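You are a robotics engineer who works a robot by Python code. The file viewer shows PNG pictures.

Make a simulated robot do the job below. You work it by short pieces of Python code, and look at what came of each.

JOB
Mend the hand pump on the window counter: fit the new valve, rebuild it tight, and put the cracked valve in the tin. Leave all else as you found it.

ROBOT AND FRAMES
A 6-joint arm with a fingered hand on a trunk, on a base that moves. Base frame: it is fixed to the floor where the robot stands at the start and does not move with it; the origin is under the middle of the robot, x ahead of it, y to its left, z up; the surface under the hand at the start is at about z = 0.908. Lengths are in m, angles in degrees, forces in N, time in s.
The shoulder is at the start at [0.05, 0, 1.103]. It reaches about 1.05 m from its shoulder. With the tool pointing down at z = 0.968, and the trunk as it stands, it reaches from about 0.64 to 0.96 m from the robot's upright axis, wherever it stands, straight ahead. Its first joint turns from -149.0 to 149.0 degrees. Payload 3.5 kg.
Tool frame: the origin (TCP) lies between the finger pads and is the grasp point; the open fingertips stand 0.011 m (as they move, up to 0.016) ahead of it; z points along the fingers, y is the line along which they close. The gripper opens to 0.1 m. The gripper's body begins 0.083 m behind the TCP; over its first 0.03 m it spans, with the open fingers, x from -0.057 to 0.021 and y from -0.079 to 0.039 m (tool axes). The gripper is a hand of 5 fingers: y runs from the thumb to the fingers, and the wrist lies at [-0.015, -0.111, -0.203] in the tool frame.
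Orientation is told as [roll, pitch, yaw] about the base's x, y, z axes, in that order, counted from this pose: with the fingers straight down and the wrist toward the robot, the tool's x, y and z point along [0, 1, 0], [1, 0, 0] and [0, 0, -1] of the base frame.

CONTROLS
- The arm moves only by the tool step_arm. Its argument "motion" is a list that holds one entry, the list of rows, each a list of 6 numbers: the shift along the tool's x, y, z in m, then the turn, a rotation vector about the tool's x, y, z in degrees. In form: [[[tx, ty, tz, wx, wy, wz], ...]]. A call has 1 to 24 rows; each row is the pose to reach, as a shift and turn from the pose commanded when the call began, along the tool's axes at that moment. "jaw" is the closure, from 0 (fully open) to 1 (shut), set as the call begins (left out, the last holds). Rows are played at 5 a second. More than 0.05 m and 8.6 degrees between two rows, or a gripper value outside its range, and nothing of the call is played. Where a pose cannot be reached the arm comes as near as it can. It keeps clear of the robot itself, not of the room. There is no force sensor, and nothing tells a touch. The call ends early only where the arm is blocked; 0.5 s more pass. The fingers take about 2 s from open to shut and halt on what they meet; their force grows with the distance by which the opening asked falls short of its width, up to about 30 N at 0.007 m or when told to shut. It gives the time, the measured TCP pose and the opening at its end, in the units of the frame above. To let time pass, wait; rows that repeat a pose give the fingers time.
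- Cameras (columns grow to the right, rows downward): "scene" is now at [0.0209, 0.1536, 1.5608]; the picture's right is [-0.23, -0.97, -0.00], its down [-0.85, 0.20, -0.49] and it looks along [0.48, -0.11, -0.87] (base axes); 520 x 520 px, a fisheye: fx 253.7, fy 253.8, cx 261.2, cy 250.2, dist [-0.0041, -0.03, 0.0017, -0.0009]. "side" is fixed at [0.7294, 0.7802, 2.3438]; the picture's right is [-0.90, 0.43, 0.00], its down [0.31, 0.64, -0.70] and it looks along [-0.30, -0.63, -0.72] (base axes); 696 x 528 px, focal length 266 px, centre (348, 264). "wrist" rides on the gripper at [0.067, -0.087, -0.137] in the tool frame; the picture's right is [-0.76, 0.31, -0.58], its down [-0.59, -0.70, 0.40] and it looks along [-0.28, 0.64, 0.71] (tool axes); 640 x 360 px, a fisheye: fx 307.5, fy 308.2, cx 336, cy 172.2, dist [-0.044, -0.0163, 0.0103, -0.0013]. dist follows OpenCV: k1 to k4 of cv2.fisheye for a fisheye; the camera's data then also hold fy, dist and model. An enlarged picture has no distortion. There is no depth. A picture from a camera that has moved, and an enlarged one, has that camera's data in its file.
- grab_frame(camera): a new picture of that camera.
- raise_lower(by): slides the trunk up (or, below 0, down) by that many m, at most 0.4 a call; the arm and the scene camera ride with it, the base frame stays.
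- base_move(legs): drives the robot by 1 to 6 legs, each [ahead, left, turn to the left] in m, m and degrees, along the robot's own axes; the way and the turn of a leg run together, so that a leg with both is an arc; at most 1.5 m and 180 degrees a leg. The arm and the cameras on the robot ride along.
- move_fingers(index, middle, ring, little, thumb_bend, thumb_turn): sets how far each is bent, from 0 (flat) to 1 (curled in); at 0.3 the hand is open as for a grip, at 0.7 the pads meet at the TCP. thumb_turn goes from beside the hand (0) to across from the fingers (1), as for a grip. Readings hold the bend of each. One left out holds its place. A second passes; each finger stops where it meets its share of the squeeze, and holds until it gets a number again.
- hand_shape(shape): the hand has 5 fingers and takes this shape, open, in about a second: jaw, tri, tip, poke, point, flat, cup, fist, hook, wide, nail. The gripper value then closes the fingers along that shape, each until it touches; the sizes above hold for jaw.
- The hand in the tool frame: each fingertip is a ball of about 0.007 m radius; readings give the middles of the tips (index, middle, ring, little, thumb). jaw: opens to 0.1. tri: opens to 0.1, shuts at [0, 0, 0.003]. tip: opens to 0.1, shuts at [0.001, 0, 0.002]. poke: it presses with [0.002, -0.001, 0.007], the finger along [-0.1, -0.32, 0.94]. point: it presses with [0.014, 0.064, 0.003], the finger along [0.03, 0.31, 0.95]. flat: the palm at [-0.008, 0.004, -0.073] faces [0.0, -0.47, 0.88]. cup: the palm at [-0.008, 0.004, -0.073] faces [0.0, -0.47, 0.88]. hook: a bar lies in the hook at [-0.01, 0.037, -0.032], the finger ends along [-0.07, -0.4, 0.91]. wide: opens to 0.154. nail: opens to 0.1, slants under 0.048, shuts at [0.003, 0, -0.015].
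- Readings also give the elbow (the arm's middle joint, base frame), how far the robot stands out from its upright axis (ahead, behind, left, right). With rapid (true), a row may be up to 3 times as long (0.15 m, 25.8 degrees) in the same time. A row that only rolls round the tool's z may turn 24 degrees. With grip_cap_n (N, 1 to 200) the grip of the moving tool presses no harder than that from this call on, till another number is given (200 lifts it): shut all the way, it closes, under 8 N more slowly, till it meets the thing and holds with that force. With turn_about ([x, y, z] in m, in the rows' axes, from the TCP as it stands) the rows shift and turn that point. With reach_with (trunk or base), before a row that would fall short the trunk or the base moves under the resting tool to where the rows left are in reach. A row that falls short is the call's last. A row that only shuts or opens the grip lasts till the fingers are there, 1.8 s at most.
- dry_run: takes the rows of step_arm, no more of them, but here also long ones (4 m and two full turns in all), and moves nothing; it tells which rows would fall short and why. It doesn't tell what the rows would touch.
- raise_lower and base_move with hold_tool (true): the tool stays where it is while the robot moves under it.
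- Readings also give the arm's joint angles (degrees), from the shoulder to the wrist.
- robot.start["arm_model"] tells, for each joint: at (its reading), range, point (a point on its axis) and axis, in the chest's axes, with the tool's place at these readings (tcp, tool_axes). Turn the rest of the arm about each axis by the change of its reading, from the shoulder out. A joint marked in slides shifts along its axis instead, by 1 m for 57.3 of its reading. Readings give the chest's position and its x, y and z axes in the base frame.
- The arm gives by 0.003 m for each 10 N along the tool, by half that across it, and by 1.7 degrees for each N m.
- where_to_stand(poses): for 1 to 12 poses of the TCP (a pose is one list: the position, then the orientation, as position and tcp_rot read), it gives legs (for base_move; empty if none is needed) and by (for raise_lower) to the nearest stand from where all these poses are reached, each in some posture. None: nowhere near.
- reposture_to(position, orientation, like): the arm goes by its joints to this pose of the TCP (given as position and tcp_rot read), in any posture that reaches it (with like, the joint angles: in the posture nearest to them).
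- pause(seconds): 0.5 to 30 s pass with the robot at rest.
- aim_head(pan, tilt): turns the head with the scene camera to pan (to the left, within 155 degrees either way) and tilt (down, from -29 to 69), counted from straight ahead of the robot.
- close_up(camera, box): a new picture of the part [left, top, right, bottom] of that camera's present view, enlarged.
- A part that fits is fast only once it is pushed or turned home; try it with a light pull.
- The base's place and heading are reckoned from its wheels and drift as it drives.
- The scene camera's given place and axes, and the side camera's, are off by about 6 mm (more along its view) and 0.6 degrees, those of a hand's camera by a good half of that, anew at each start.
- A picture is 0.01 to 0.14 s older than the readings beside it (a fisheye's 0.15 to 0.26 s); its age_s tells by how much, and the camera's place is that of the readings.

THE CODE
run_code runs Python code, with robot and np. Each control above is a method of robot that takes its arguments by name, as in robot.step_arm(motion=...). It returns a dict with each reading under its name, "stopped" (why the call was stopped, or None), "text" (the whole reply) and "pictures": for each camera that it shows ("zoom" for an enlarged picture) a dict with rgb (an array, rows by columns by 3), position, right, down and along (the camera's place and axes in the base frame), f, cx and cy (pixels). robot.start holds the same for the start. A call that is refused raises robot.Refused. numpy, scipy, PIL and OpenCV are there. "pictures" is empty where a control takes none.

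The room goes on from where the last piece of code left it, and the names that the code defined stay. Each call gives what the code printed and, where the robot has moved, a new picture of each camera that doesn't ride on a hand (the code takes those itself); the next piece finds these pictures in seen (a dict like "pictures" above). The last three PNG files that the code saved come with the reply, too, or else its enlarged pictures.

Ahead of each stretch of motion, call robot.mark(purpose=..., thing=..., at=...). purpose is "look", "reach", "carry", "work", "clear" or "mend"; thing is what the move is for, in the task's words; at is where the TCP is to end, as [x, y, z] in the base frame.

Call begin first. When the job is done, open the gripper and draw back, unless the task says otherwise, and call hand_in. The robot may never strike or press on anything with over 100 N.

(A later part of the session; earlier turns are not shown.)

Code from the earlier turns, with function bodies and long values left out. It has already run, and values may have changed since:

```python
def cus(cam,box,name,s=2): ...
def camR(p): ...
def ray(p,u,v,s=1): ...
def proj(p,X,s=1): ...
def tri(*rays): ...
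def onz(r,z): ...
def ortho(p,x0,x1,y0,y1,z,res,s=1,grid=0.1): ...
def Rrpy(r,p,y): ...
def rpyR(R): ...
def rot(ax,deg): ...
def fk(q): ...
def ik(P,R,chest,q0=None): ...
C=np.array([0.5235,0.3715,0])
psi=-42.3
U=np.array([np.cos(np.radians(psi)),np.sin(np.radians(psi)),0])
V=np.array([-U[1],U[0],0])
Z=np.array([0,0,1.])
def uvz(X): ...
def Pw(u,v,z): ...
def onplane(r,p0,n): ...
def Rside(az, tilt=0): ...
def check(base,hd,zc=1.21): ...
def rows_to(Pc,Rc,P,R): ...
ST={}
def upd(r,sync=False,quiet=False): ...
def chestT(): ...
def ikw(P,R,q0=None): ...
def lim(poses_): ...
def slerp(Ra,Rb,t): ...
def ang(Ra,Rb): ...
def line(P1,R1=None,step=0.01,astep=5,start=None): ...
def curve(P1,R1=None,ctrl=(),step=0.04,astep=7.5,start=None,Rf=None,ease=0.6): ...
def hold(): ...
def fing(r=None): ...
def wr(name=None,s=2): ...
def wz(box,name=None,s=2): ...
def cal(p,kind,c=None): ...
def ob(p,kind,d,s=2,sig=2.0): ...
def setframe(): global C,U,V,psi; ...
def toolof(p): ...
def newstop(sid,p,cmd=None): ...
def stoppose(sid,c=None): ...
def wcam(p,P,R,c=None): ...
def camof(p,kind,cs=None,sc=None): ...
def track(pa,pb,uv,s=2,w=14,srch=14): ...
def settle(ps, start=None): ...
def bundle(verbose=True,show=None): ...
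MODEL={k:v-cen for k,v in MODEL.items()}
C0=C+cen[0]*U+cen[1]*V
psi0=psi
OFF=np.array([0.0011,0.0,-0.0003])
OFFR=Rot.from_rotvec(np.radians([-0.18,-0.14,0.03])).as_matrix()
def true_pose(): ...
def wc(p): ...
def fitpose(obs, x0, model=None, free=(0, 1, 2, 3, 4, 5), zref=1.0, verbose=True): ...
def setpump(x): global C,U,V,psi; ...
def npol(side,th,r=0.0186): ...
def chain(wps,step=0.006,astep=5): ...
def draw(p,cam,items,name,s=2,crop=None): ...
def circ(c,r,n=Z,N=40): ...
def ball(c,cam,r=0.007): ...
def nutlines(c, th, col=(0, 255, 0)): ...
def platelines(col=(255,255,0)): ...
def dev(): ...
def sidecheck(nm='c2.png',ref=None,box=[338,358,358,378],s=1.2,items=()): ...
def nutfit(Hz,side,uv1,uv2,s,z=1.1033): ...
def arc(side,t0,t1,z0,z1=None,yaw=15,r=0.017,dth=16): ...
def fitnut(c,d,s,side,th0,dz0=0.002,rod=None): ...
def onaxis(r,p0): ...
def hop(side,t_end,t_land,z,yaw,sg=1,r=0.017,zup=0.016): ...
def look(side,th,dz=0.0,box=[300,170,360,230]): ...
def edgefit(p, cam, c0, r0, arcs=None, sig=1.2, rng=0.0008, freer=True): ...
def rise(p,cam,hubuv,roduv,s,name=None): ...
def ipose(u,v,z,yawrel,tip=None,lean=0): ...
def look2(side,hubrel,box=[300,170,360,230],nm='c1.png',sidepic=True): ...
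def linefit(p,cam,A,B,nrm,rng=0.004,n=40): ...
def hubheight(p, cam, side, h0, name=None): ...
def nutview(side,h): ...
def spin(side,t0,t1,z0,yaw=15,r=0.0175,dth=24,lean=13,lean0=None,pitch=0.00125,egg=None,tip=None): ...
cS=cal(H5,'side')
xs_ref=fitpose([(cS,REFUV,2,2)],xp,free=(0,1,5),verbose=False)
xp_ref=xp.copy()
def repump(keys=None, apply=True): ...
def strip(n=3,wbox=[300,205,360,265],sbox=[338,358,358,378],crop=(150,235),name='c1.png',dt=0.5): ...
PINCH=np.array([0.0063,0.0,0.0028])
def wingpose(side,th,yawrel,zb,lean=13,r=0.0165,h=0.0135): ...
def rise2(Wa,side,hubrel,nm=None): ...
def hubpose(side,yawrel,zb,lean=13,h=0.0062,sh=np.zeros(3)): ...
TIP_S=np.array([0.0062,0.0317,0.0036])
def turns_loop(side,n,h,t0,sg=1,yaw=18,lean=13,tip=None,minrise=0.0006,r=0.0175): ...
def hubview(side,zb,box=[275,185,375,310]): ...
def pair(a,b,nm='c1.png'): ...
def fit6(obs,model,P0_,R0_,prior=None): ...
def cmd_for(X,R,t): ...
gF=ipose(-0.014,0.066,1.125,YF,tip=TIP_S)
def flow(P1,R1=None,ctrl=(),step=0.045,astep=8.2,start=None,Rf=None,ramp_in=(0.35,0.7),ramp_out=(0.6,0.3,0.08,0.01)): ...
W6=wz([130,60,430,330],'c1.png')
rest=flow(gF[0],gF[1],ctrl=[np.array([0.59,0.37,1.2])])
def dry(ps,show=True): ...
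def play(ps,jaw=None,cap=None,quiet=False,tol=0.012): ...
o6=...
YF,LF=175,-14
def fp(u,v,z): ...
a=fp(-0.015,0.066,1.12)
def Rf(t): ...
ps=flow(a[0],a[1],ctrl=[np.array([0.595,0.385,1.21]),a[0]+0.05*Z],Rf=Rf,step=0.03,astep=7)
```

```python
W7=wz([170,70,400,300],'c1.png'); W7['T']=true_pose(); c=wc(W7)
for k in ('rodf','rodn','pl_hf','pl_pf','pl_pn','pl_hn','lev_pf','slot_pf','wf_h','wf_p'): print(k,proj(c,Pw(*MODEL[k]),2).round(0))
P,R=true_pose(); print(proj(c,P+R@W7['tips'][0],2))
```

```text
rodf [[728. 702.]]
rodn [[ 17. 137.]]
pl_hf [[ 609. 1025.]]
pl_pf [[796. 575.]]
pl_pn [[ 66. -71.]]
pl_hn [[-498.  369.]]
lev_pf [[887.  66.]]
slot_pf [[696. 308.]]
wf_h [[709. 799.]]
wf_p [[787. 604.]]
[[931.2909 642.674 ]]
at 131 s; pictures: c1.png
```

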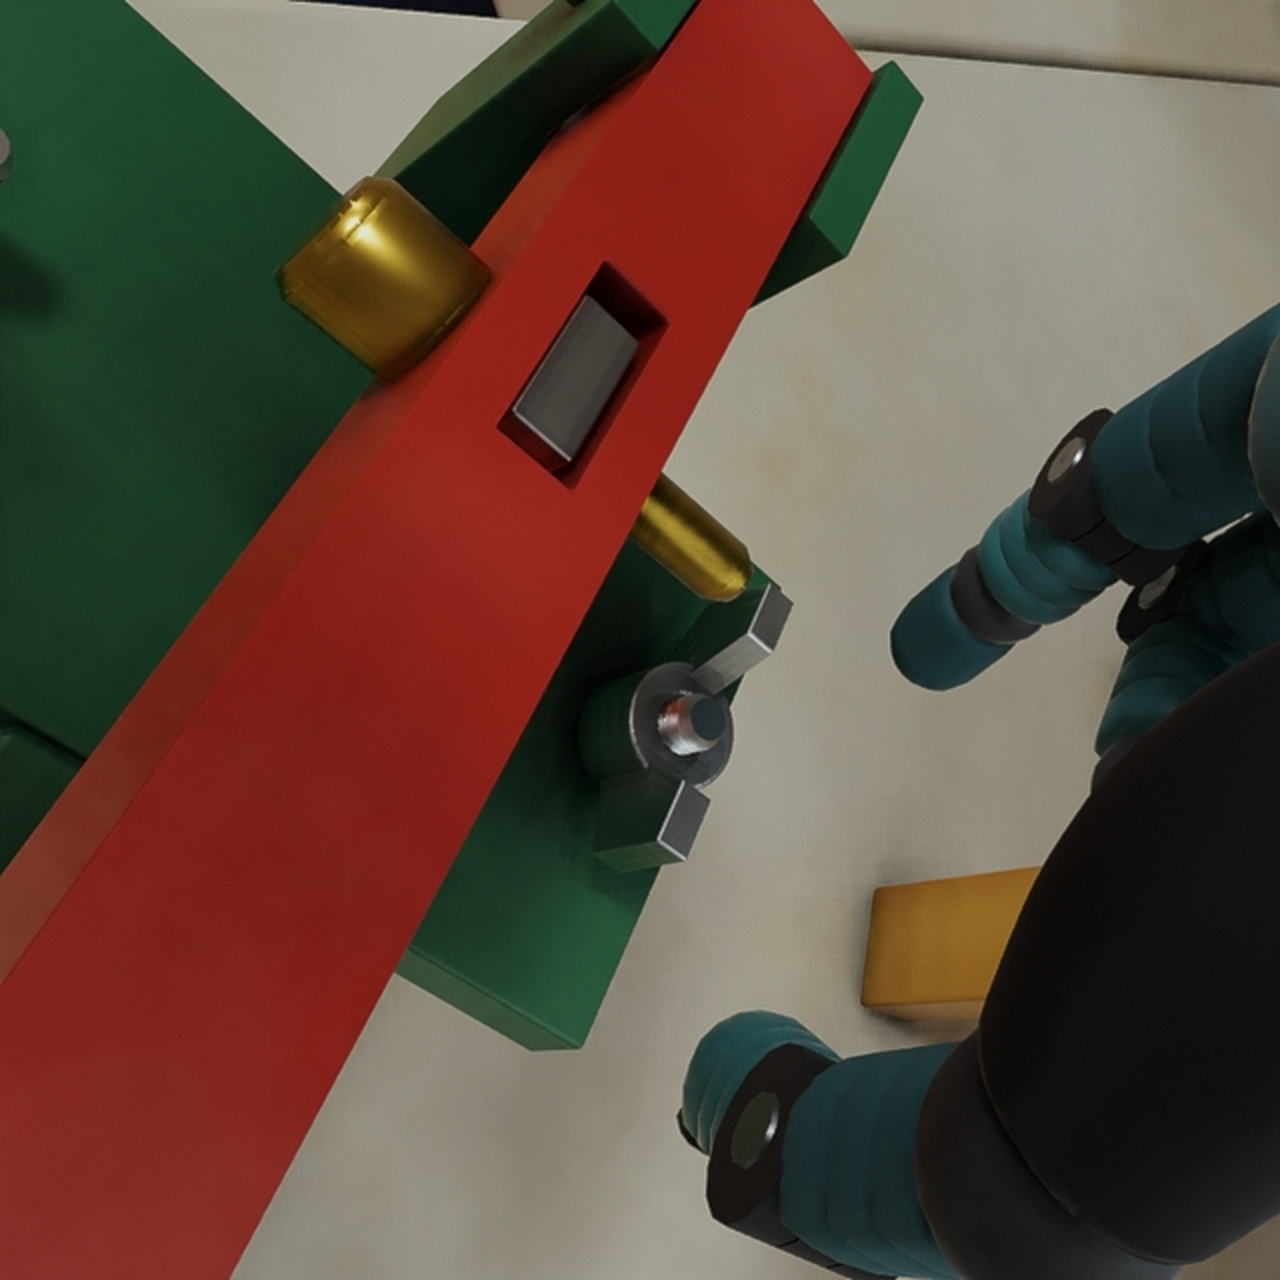

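```python
def relocate(p,d,s=2,sig=2,model=None,apply=True,free=(0,1,2)):
    # shift the commanded-to-true offset so that this wrist view agrees with the pump's frame
    global OFF
    p['T']=true_pose(); x=fitpose([(wc(p),d,s,sig)],[C[0],C[1],0,0,0,psi],model=model,free=free)
    sh=np.array([x[0]-C[0],x[1]-C[1],x[2]]); print('seen shift u,v,z mm',(np.array([sh@U,sh@V,sh[2]])*1000).round(1))
    if apply: OFF=OFF-sh; p['T']=true_pose(); print('OFF',OFF)
    return x
o7={'rodf':(709,718),'pl_hf':(581,1046),'pl_pf':(780,588),'lev_pf':(873,72),'slot_pf':(668,323),'slot_hn':(497,427),'wf_h':(685,821),'wf_p':(772,620)}
relocate(W7,o7,apply=False,free=(0,1,2,3,4,5)); relocate(W7,o7)
robot.mark(purpose='work',thing='far wing nut',at=fp(-0.016,0.050,1.0975)[0].tolist())
ps=chain([fp(-0.0155,0.0645,1.106),fp(-0.0155,0.0645,1.0975)],0.007)+chain([fp(-0.0157,0.0615,1.0975)],0.1)[-1:]
ps+=[fp(-0.016,v,1.0975) for v in (0.059,0.0565,0.054,0.052,0.0505,0.050,0.050)]
play(ps); dev(); fing()
Wa,c=nutview(1,0.013); draw(Wa,c,nutlines(Pw(0,0.0516,1.0798),psi)+platelines(),'c1.png',1.3)
x=repump(keys=['base_pf','base_pn','lev_pn'],apply=False)
```

```text
pose [  0.5383   0.3373  -0.0002   0.3256   0.3962 -31.5774] rms 0.71 max 1.6
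seen shift u,v,z mm [ 2.9 -1.8 -0.2]
pose [  0.5393   0.3365  -0.       0.       0.     -31.2308] rms 1.1 max 2.2
seen shift u,v,z mm [ 4.2 -2.  -0. ]
OFF [-0.0015  0.0039 -0.0003]
t 134.3 stop None pos [0.5856 0.3797 1.1028] rpy [-14.2, 0.0, 142.4] gap 0.0534 err mm [ 6.6  6.7 -0.1] deg [ 0.16 -0.12 -1.37] q [  -9.5   97.5    0.    13.9   38.8  -89.6 -100.5] chest z 1.2096
dev reading [5.4 6.6 0.2] dev cam [ 5.1  6.8 -0.3]
gap 0.0534 bend [0.48, 0.91, 0.94, 0.96, 0.49, 0.97] tips [[4.9, 34.8, 4.0], [-9.3, -13.0, -31.8], [-24.3, -17.8, -41.4], [-32.8, -15.0, -49.0], [5.7, -34.7, 4.3]]
pump [  0.5317   0.3377 -29.2231] moved mm [-2.9 -4.8] deg 2.01
at 135 s; pictures: scene, side, c1.png
```

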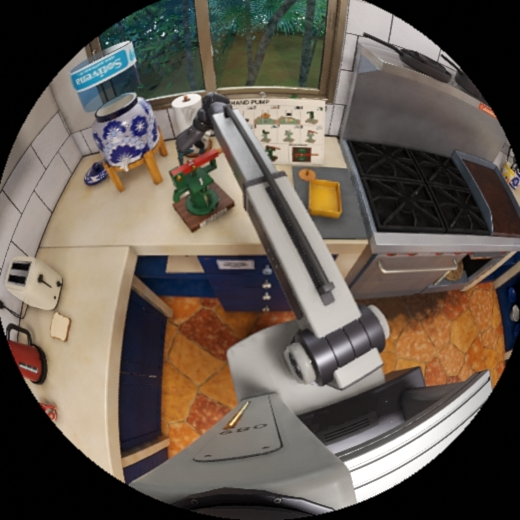

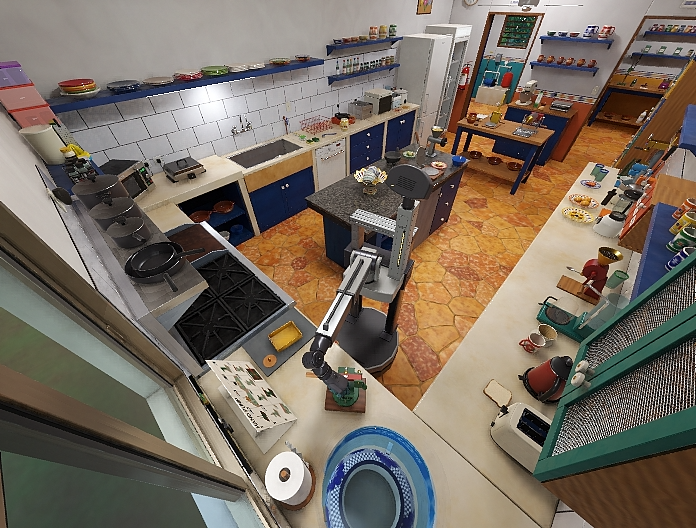

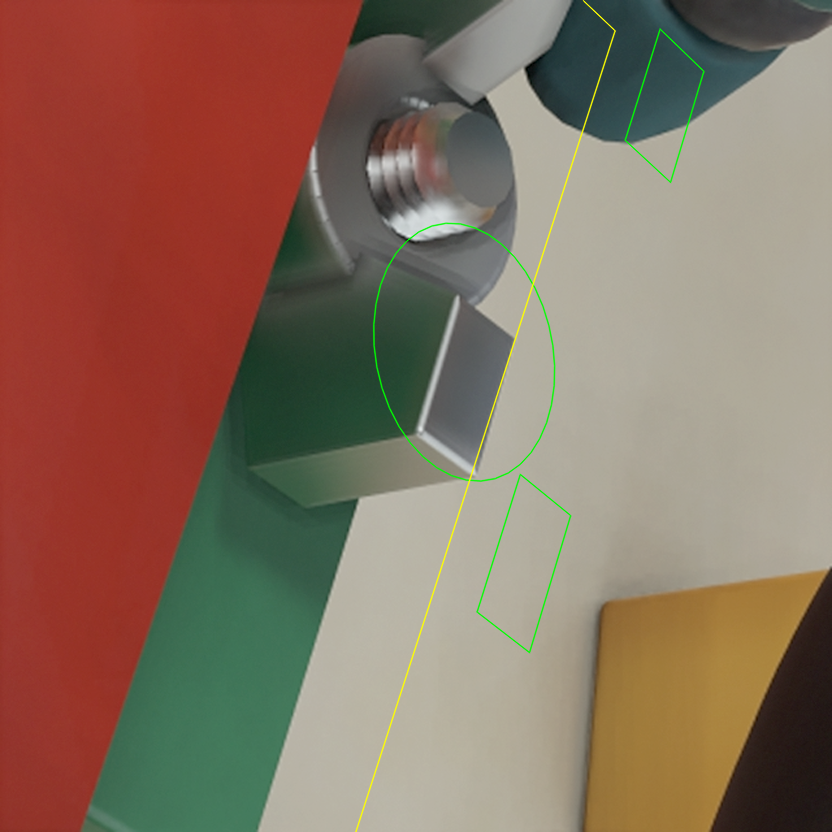

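```python
robot.mark(purpose='mend',thing='far wing nut',at=fp(-0.018,0.062,1.115)[0].tolist())
play(settle([fp(-0.017,0.055,1.098),fp(-0.019,0.060,1.102),fp(-0.019,0.062,1.110),fp(-0.019,0.062,1.118)])); dev(); fing()
x=repump(keys=['base_pf','base_pn','lev_pn'],apply=False)
W7=wz([170,70,400,300],'c1.png'); W7['T']=true_pose()
H7=cus('side',[320,345,390,415],'c2.png')
```

```text
t 136.2 stop None pos [0.5828 0.3862 1.1222] rpy [-14.0, 0.1, 144.0] gap 0.0421 err mm [ 0.1  1.4 -1.2] deg [-0.06 -0.08  0.23] q [ -10.1   98.9    0.    14.6   38.6  -91.5 -100.3] chest z 1.2095
dev reading [ 2.6 -1.3 -0.9] dev cam [ 2.7  1.  -1.1]
gap 0.0421 bend [0.57, 0.91, 0.94, 0.96, 0.51, 0.97] tips [[11.3, 22.9, 2.3], [-9.3, -13.0, -31.8], [-24.3, -17.8, -41.4], [-32.8, -15.0, -49.0], [5.7, -34.7, 4.3]]
pump [  0.5317   0.3377 -29.223 ] moved mm [-2.9 -4.8] deg 2.01
at 136 s; pictures: scene, side, c1.png, c2.png
```

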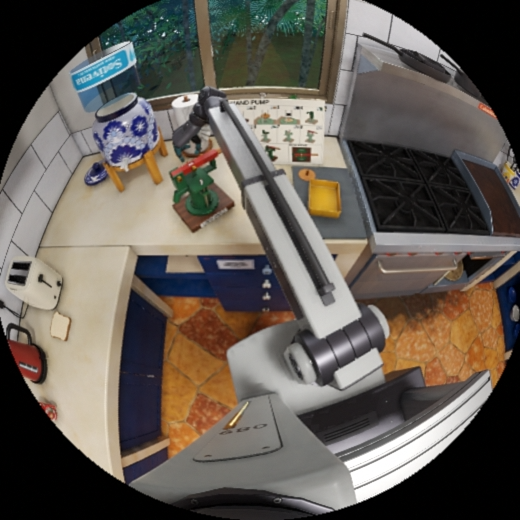

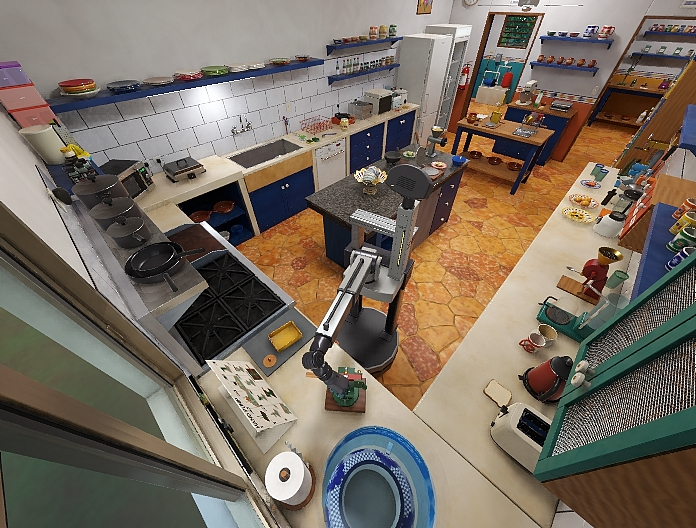

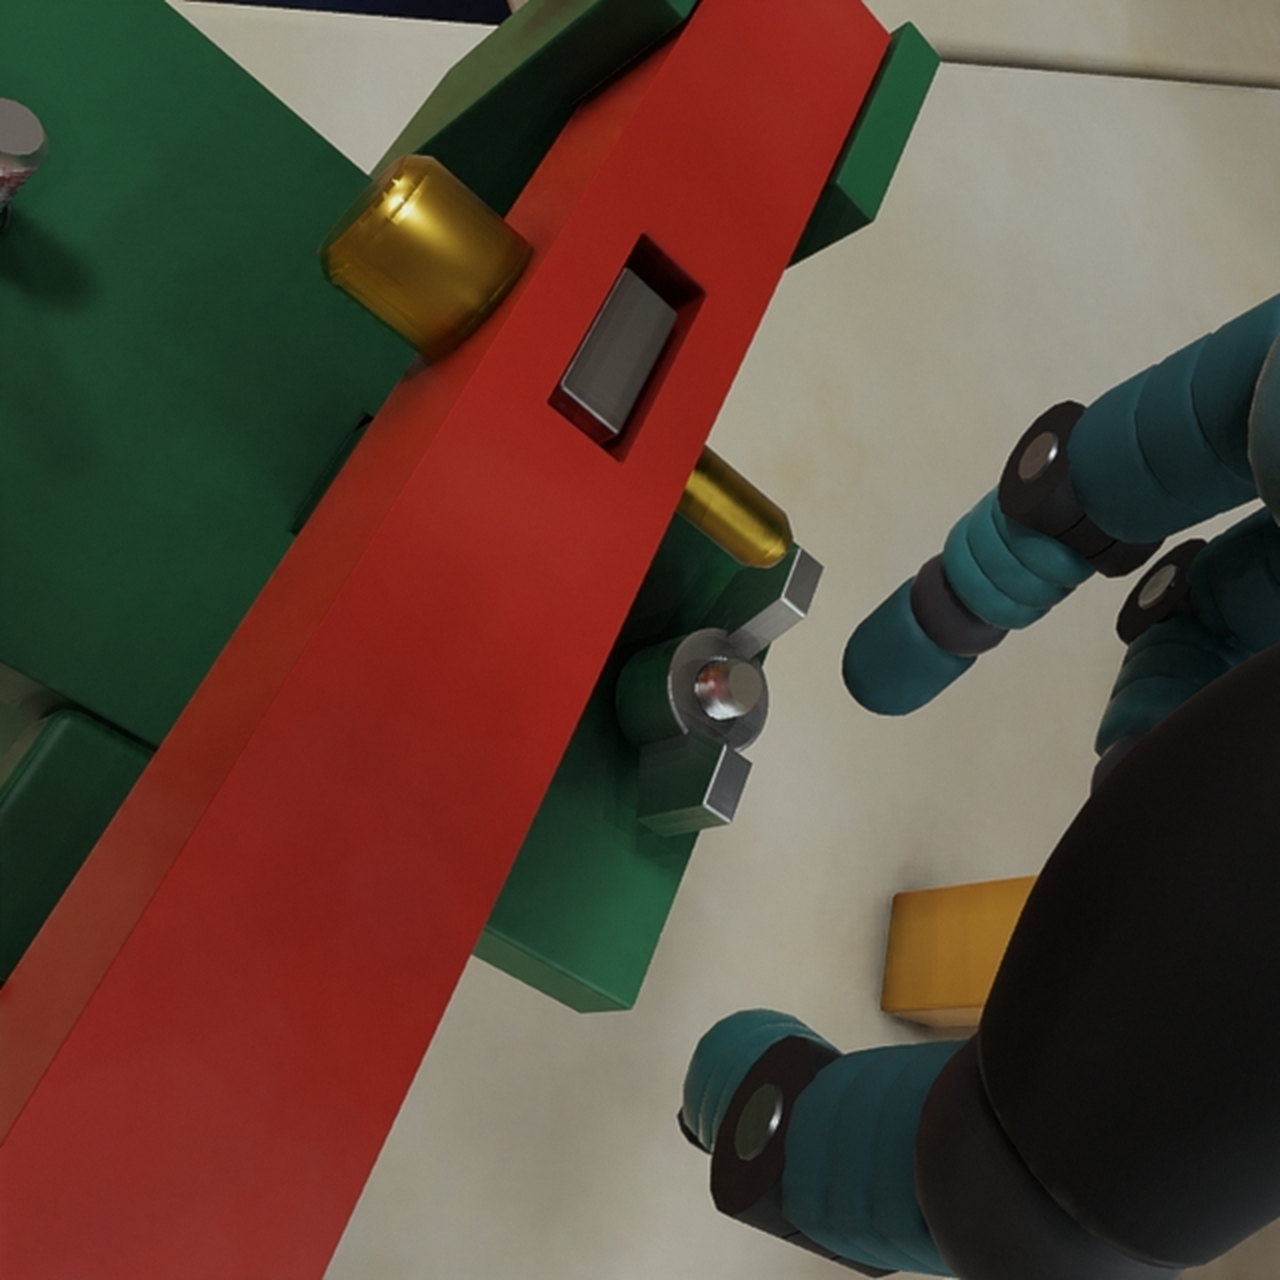

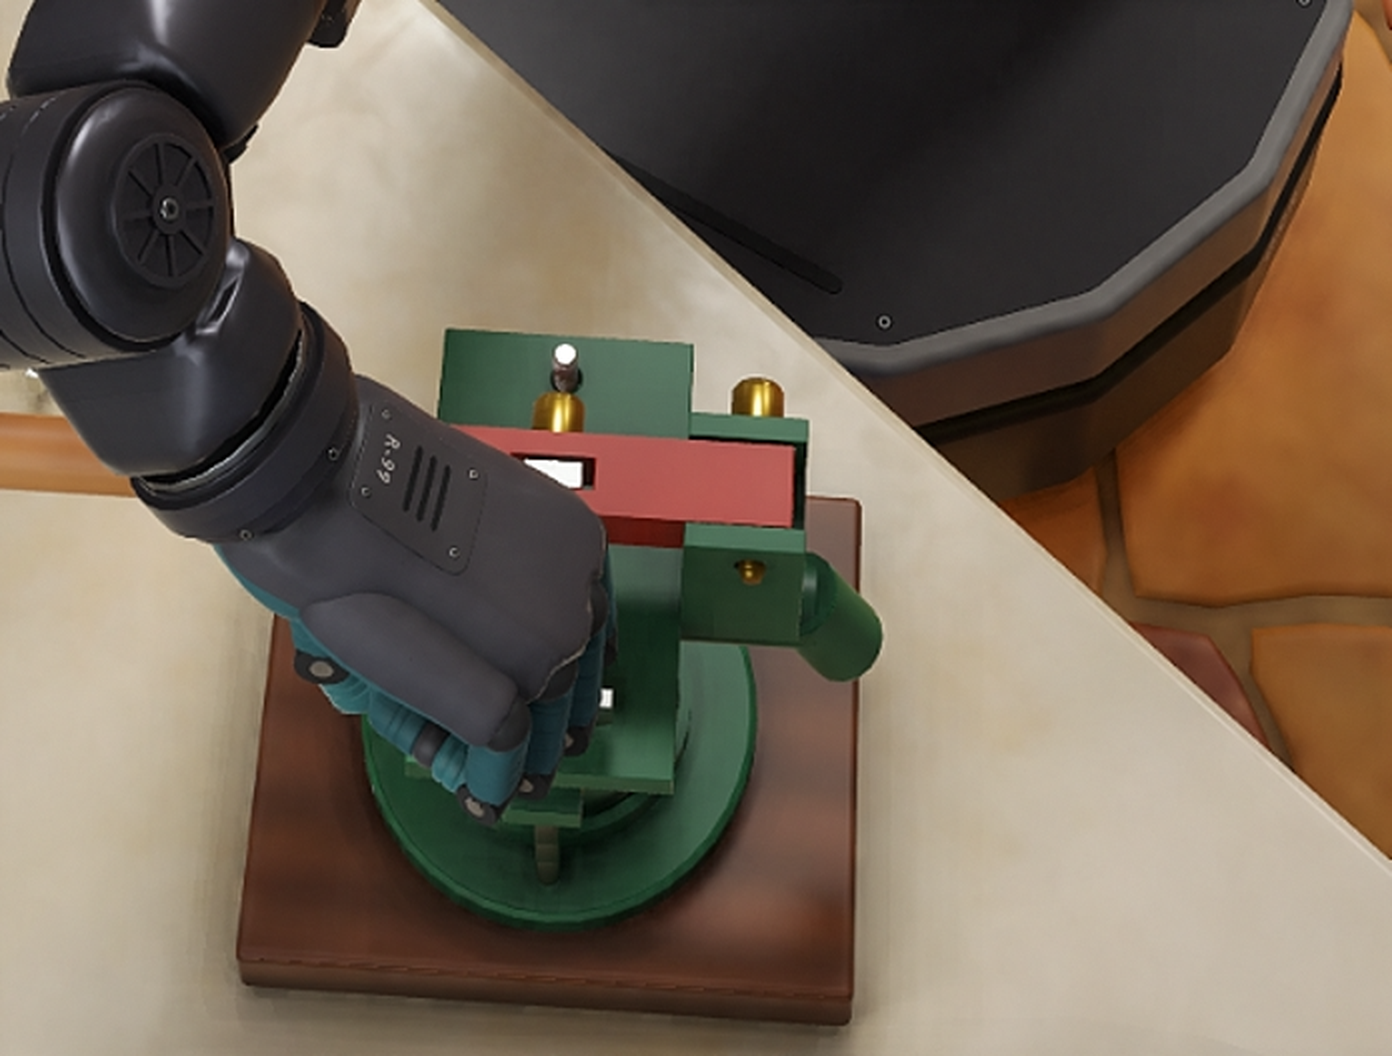

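```python
def sidefit(H,d,s=2):
    x=fitpose([(cal(H,'side'),d,s,2)],[C[0],C[1],0,0,0,psi],free=(0,1,5)); x=x+xp_ref-xs_ref; return x
print(xp_ref-xs_ref)
REF7={'base_hf':(238,958),'base_pf':(853,997),'base_pn':(861,501),'pl_hn':(446,328),'pl_pn':(693,345),'rodn':(565,354),'lev_pn':(795,447)}
x=sidefit(H7,REF7); setpump(x); print(C,psi,'from start',np.linalg.norm((C-C0)[:2]),psi-psi0)
o7={'rodf':(742,684),'pl_hf':(633,1007),'lev_pf':(891,35),'slot_pf':(706,294),'slot_hn':(548,403),'wf_h':(728,786),'wf_p':(802,583),'rodn':(12,126)}
relocate(W7,o7,apply=False,free=(0,1,2,3,4,5)); relocate(W7,o7)
def cpose(side,yawrel,z,lean,t=None):
    R=Rrpy(0,0,psi+yawrel)@rot([0,1,0],lean); return cmd_for(Pw(0,side*0.0516,z),R,PINCH if t is None else t)
r=upd(robot.move_fingers(index=0.605,thumb_bend=0.605,thumb_turn=0.955)); fing()
g1=cpose(1,138,1.115,-12); g2=cpose(1,138,1.097,-12)
ps=flow(*g1,step=0.02,astep=7,ramp_out=(0.7,))+settle(line(*g2,step=0.007,start=g1),g1)
if dry(ps+[cpose(1,172,1.097,-12)]):
    play(ps); dev(); fing()
    Wa,c=nutview(1,0.013); sh=rise2(Wa,1,-0.0054)
    Wa=wz([275,170,385,300]); Wa['T']=true_pose(); c=wc(Wa); P,R=true_pose()
    draw(Wa,c,nutlines(Pw(0,0.0516,1.0798),psi)+platelines()+[(ball(P+R@t,c),(255,0,255)) for t in Wa['tips'][[0,4]]],'c1.png',1.5)
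```

```text
[-0.0001  0.0007  0.      0.      0.     -0.1546]
pose [  0.5317   0.3378   0.       0.       0.     -28.9085] rms 0.58 max 1.1
[0.5315 0.3385 0.    ] -29.06307318045382 from start 0.0305844995593241 13.11965646535954
pose [  0.5297   0.3392   0.0009   0.3303   0.558  -29.2768] rms 0.8 max 1.8
seen shift u,v,z mm [-1.9 -0.3  0.9]
pose [  0.5308   0.3386   0.0007   0.       0.     -29.0631] rms 1.3 max 3.4
seen shift u,v,z mm [-0.7 -0.2  0.7]
OFF [-0.0008  0.0037 -0.001 ]
t 137.2 stop None pos [0.5828 0.3862 1.1221] rpy [-14.0, 0.1, 144.0] gap 0.0276 err mm [ 0.1  1.4 -1.3] deg [-0.06 -0.08  0.23] q [ -10.1   98.9    0.    14.6   38.6  -91.5 -100.3] chest z 1.2095
gap 0.0276 bend [0.57, 0.91, 0.94, 0.96, 0.6, 0.98] tips [[5.3, 21.3, 3.9], [-9.3, -13.0, -31.8], [-24.3, -17.8, -41.4], [-32.8, -15.0, -49.0], [5.8, -22.6, 3.2]]
every row is in reach
t 139.8 stop None pos [0.5628 0.3829 1.1013] rpy [-11.9, 0.2, 109.0] gap 0.028 err mm [ 0.1  1.2 -0.8] deg [-0.22  0.03  0.06] q [-13.5  98.1   0.   10.4  28.  -71.1 -67.6] chest z 1.2095
dev reading [ 2.  -1.8  0.2] dev cam [4.  0.9 0.5]
gap 0.028 bend [0.56, 0.91, 0.94, 0.96, 0.6, 0.98] tips [[7.2, 22.3, 5.1], [-9.3, -13.0, -31.8], [-24.3, -17.8, -41.4], [-32.8, -15.0, -49.0], [5.8, -22.6, 3.2]]
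rod seen off by [ 0.6 -1.4  0. ] hub rel rod, off-axis (np.float64(-5.52), 0.04) radii 2.65 8.82
at 140 s; pictures: scene, side, c1.png
```

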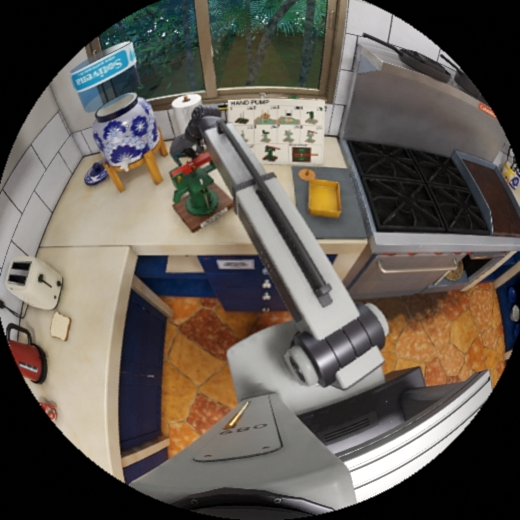

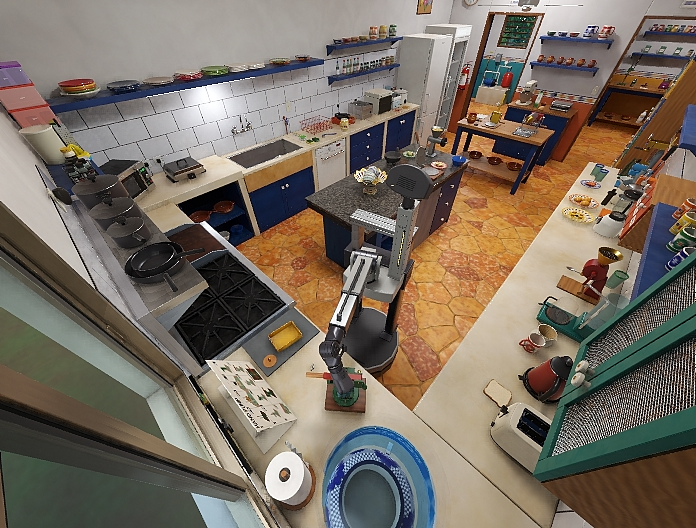

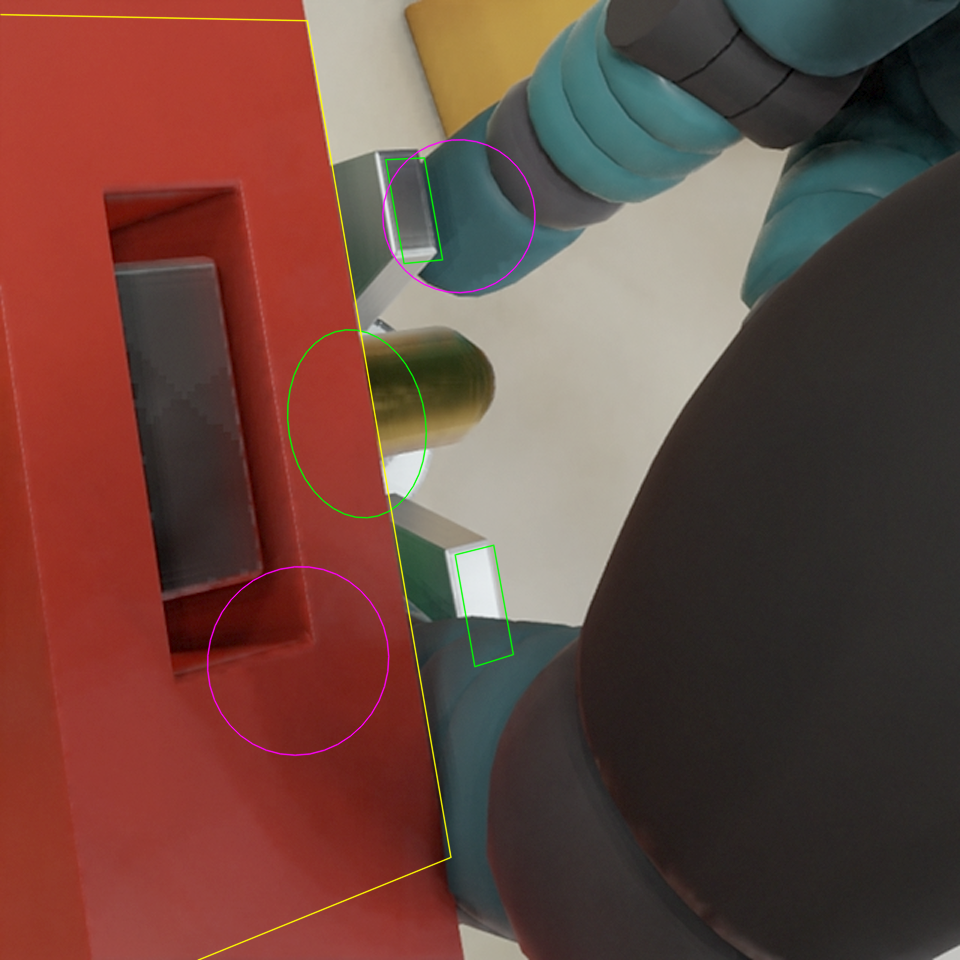

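```python
r=upd(robot.move_fingers(index=0.633,thumb_bend=0.637)); fing()
robot.mark(purpose='work',thing='far wing nut',at=cpose(1,170,1.097,-12)[0].tolist())
ps=[cpose(1,y,1.097,-12) for y in (142,146,150,154,158,162,166,169,170,170)]
play(ps); dev(); fing()
Wa=wz([275,170,385,300]); Wa['T']=true_pose(); c=wc(Wa); P,R=true_pose()
draw(Wa,c,nutlines(Pw(0,0.0516,1.0798),psi)+platelines()+[(ball(P+R@t,c),(255,0,255)) for t in Wa['tips'][[0,4]]],'c1.png',1.5)
HREF=(H7,dict(REF7),np.array([C[0],C[1],0,0,0,psi]))
def repump(keys=None,apply=True):
    H,UVr,xr=HREF
    Hb=robot.close_up(camera='side',box=[320,345,390,415])['pictures']['zoom']; keys=keys or list(UVr); ST['H']=Hb
    d={k:np.array(UVr[k])+track(H,Hb,UVr[k],srch=25) for k in keys}
    print({k:(d[k]-UVr[k]).round(1).tolist() for k in keys})
    x0=fitpose([(cS,{k:UVr[k] for k in keys},2,2)],xr,free=(0,1,5),verbose=False)
    x=fitpose([(cS,d,2,2)],xr,free=(0,1,5),verbose=False); x=xr+x-x0
    print('pump',x[[0,1,5]].round(4),'moved mm',(np.array([(x[:2]-C[:2])@U[:2],(x[:2]-C[:2])@V[:2]])*1000).round(1),'deg',round(x[5]-psi,2))
    if apply: setpump(x)
    return x
repump(['base_hf','base_pf','base_pn'],apply=False)
```

```text
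t 140.7 stop None pos [0.5629 0.3828 1.1014] rpy [-11.9, 0.2, 109.0] gap 0.0183 err mm [ 0.2  1.1 -0.7] deg [-0.22  0.03  0.06] q [-13.5  98.1   0.   10.4  28.  -71.1 -67.6] chest z 1.2095
gap 0.0183 bend [0.64, 0.91, 0.94, 0.96, 0.63, 0.98] tips [[6.5, 15.6, 3.5], [-9.3, -13.0, -31.8], [-24.3, -17.8, -41.4], [-32.8, -15.0, -49.0], [6.2, -17.6, 3.1]]
t 143.2 stop None pos [0.5612 0.3846 1.1008] rpy [-11.7, 0.4, 141.3] gap 0.0197 err mm [ 0.3  0.4 -1.3] deg [-0.48 -0.12  0.36] q [-11.4  97.5   0.   13.7  37.7 -89.7 -96.5] chest z 1.2095
dev reading [ 2.6 -2.4 -0.2] dev cam [ 3.5  0.5 -0.4]
gap 0.0197 bend [0.61, 0.91, 0.94, 0.96, 0.63, 0.97] tips [[5.9, 16.6, 3.8], [-9.3, -13.0, -31.8], [-24.3, -17.8, -41.4], [-32.8, -15.0, -49.0], [7.3, -17.6, 3.0]]
{'base_hf': [-0.0, -0.0], 'base_pf': [-0.0, -0.5], 'base_pn': [0.0, 0.0]}
pump [  0.5315   0.3385 -29.0481] moved mm [ 0. -0.] deg 0.01
at 143 s; pictures: scene, side, c1.png
```

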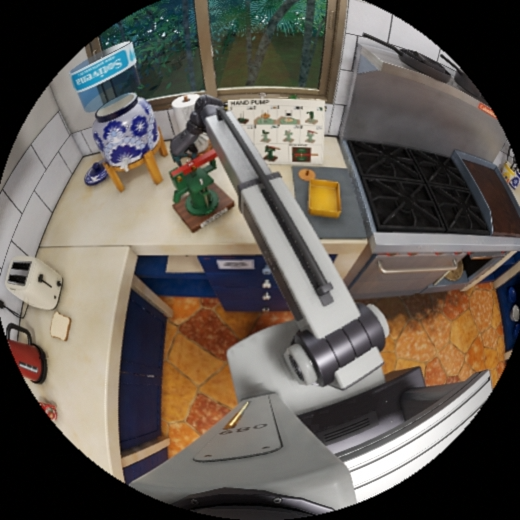

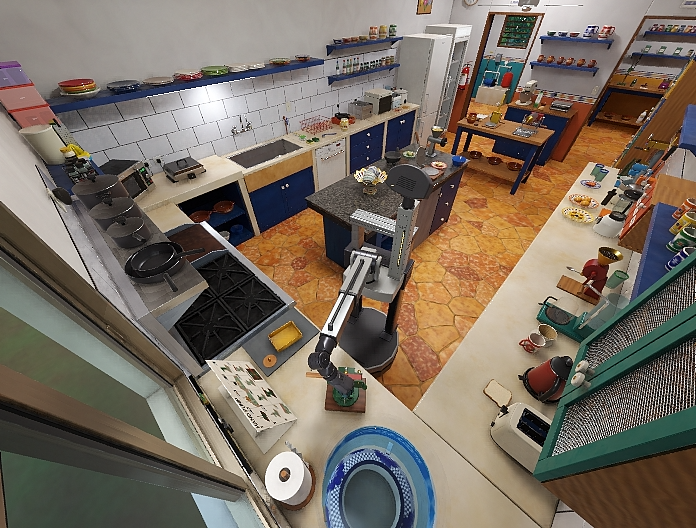

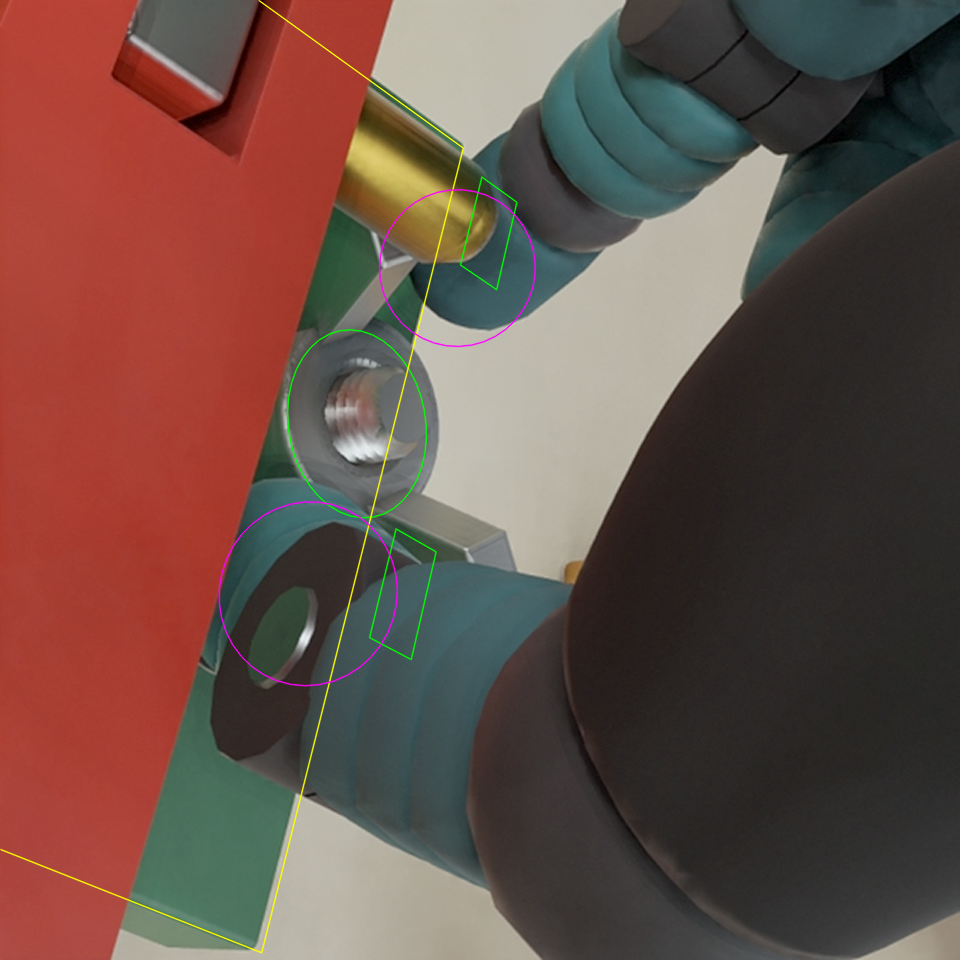

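```python
r=upd(robot.move_fingers(index=0.5,thumb_bend=0.5),quiet=True); fing()
YF,LF=172,-14
def farc(t0,t1,z,dth=22,r=0.0175):
    n=int(np.ceil(abs(t1-t0)/dth)); return [fp(*npol(1,t0+(t1-t0)*i/n,r),z) for i in range(1,n+1)]
def fhop(a,t_land,z,zup=0.0155,r=0.0175):
    a=np.array(a); b=np.array(npol(1,t_land,r)); o=np.array([0,0.004])
    return [fp(*(a+o*0.6),z+0.008),fp(*(a*0.92+b*0.08+o),z+zup),fp(*(a*0.55+b*0.45+o*1.3),z+zup+0.001),fp(*(a*0.12+b*0.88+o*0.3),z+zup),fp(*b,z+zup*0.85),fp(*b,z+zup*0.3),fp(*b,z)]
def fcheck(h,nm='c1.png'):
    t=np.array(ST['r']['fingertips'][0]); print('tip',(t*1000).round(1),end=' ')
    Wa,c=nutview(1,h); ST['Wa']=Wa; rise2(Wa,1,h-0.0184)
    draw(Wa,c,nutlines(Pw(0,0.0516,1.0798+h-0.013),psi+34),nm,1); return np.linalg.norm(t-TIP_S)
robot.mark(purpose='work',thing='far wing nut',at=fp(*npol(1,182,0.0175),1.098)[0].tolist())
ps=fhop((-0.031,0.057),-16,1.0975)+farc(-16,182,1.0978)
if dry(ps):
    play(ps+[ps[-1]],quiet=True); fcheck(0.0137)
    repump(['base_hf','base_pf','base_pn'],apply=False)
```

```text
gap 0.056 bend [0.45, 0.91, 0.94, 0.96, 0.48, 0.96] tips [[6.9, 36.7, 4.5], [-9.3, -13.0, -31.8], [-24.3, -17.8, -41.4], [-32.8, -15.0, -49.0], [6.0, -34.2, 3.2]]
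every row is in reach
tip [ 6.  44.2  3.5] rod seen off by [-0.8  0.4  0. ] hub rel rod, off-axis (np.float64(-4.7), 0.04) radii 2.94 8.94
{'base_hf': [0.0, -0.1], 'base_pf': [-0.0, -0.5], 'base_pn': [-0.0, 0.0]}
pump [  0.5315   0.3384 -29.0509] moved mm [ 0.  -0.1] deg 0.01
at 148 s; pictures: scene, side, c1.png
```

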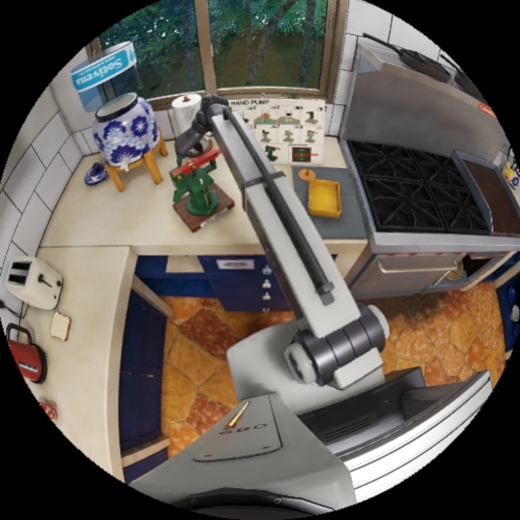

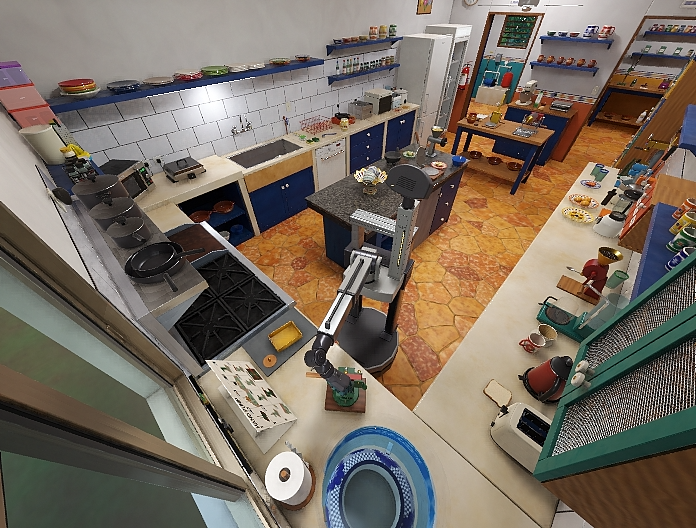

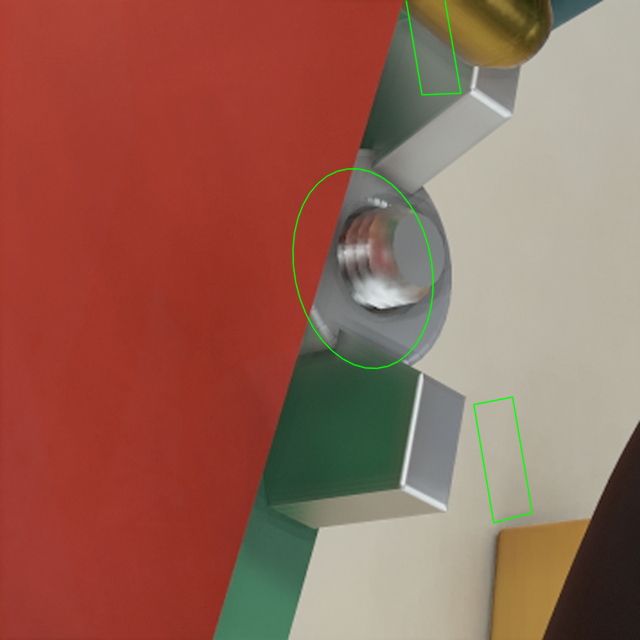

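```python
play([fp(-0.017,0.057,1.098),fp(*npol(1,143,0.019),1.098)],quiet=True)
r=upd(robot.move_fingers(index=0.5,thumb_bend=0.5),quiet=True); fing()
tot=214.; 
ps=farc(143,182,1.098)
for i in range(2):
    z=1.0978+0.00125*tot/360
    ps+=fhop(npol(1,178,0.0175),-14,z)+farc(-14,182,z+0.0003); tot+=180
    play(ps+[ps[-1]],quiet=True); ps=[]
    print('expect',round(-5.38+1.25*tot/360,2),end=' ')
    if fcheck(0.013+0.00125*tot/360)>0.004: break
repump(['base_hf','base_pf','base_pn'],apply=False)
```

```text
gap 0.0509 bend [0.5, 0.91, 0.94, 0.96, 0.49, 0.96] tips [[6.6, 32.8, 4.1], [-9.3, -13.0, -31.8], [-24.3, -17.8, -41.4], [-32.8, -15.0, -49.0], [6.0, -33.2, 3.5]]
expect -4.01 tip [ 9.3 31.   3.8] rod seen off by [ 0.6 -3.   0. ] hub rel rod, off-axis (np.float64(-4.03), 0.06) radii 2.94 8.94
expect -3.39 tip [ 4.3 21.8  2.6] rod seen off by [ 1.6 -2.8  0. ] hub rel rod, off-axis (np.float64(-3.37), 0.2) radii 2.87 8.62
{'base_hf': [7.1, -1.7], 'base_pf': [6.6, -8.0], 'base_pn': [1.9, -7.1]}
pump [  0.5296   0.3378 -28.5274] moved mm [-1.4 -1.6] deg 0.54
at 158 s; pictures: scene, side, c1.png
```

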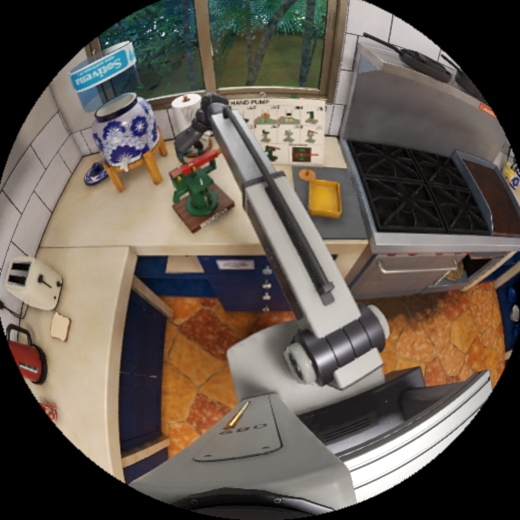

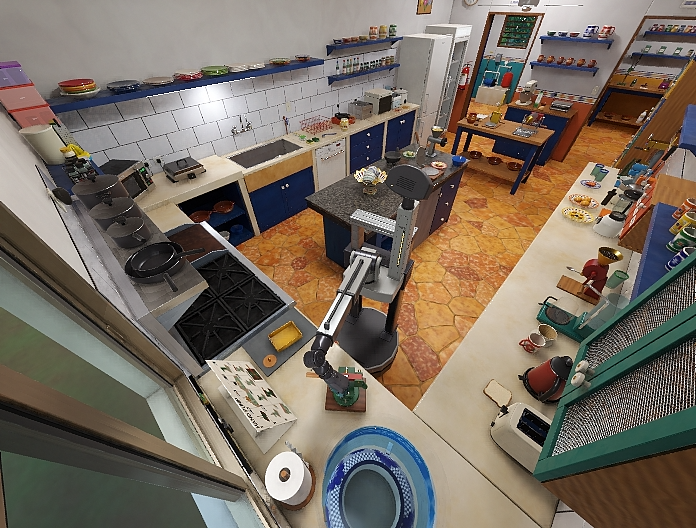

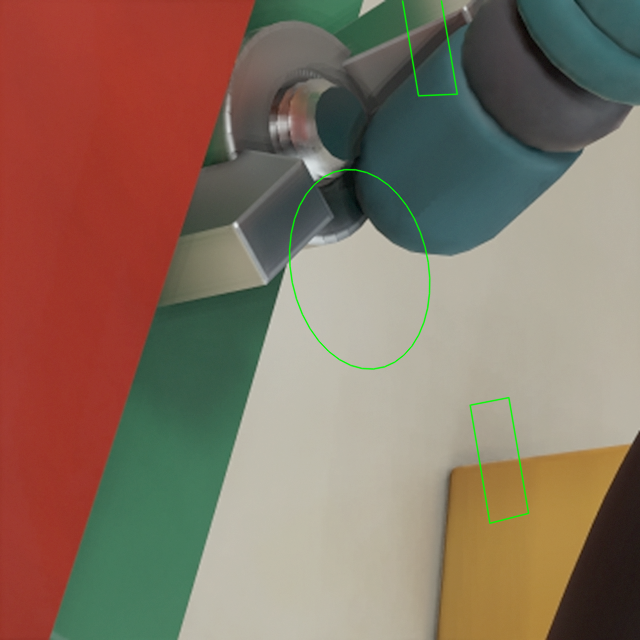

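```python
robot.mark(purpose='mend',thing='far wing nut',at=fp(-0.05,0.066,1.117)[0].tolist())
play(settle([fp(-0.013,0.057,1.0995),fp(-0.009,0.063,1.101),fp(-0.007,0.067,1.108),fp(-0.012,0.068,1.117),fp(-0.03,0.068,1.119),fp(-0.05,0.068,1.119)]),quiet=True)
r=upd(robot.move_fingers(index=0.5,thumb_bend=0.5)); fing()
repump(['base_hf','base_pf','base_pn'])
Wa,c=nutview(1,0.015); sh=rise2(Wa,1,-0.0034)
W7=wz([170,120,400,350]); W7['T']=true_pose(); c=wc(W7); P,R=true_pose()
draw(W7,c,nutlines(Pw(0,0.0516,1.0818),psi-20)+platelines()+[(ball(P+R@t,c),(255,0,255)) for t in W7['tips'][[0,4]]],'c1.png',2)
```

```text
t 160.5 stop None pos [0.5521 0.4049 1.124 ] rpy [-13.7, -0.2, 143.2] gap 0.0513 err mm [ 2.   1.4 -1.1] deg [-0.12  0.34  0.26] q [-12.9  99.2   0.   14.1  38.3 -89.7 -97.1] chest z 1.2093
gap 0.0513 bend [0.5, 0.91, 0.94, 0.96, 0.49, 0.96] tips [[7.1, 32.1, 3.4], [-9.3, -13.0, -31.8], [-24.3, -17.8, -41.4], [-32.8, -15.0, -49.0], [5.6, -34.8, 2.8]]
{'base_hf': [6.5, -1.6], 'base_pf': [6.4, -7.8], 'base_pn': [2.0, -6.7]}
pump [  0.5296   0.3378 -28.5496] moved mm [-1.3 -1.5] deg 0.51
rod seen off by [-0.6 -1.2  0. ] hub rel rod, off-axis (np.float64(-3.55), 0.0) radii 2.96 8.92
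at 161 s; pictures: scene, side, c1.png
```

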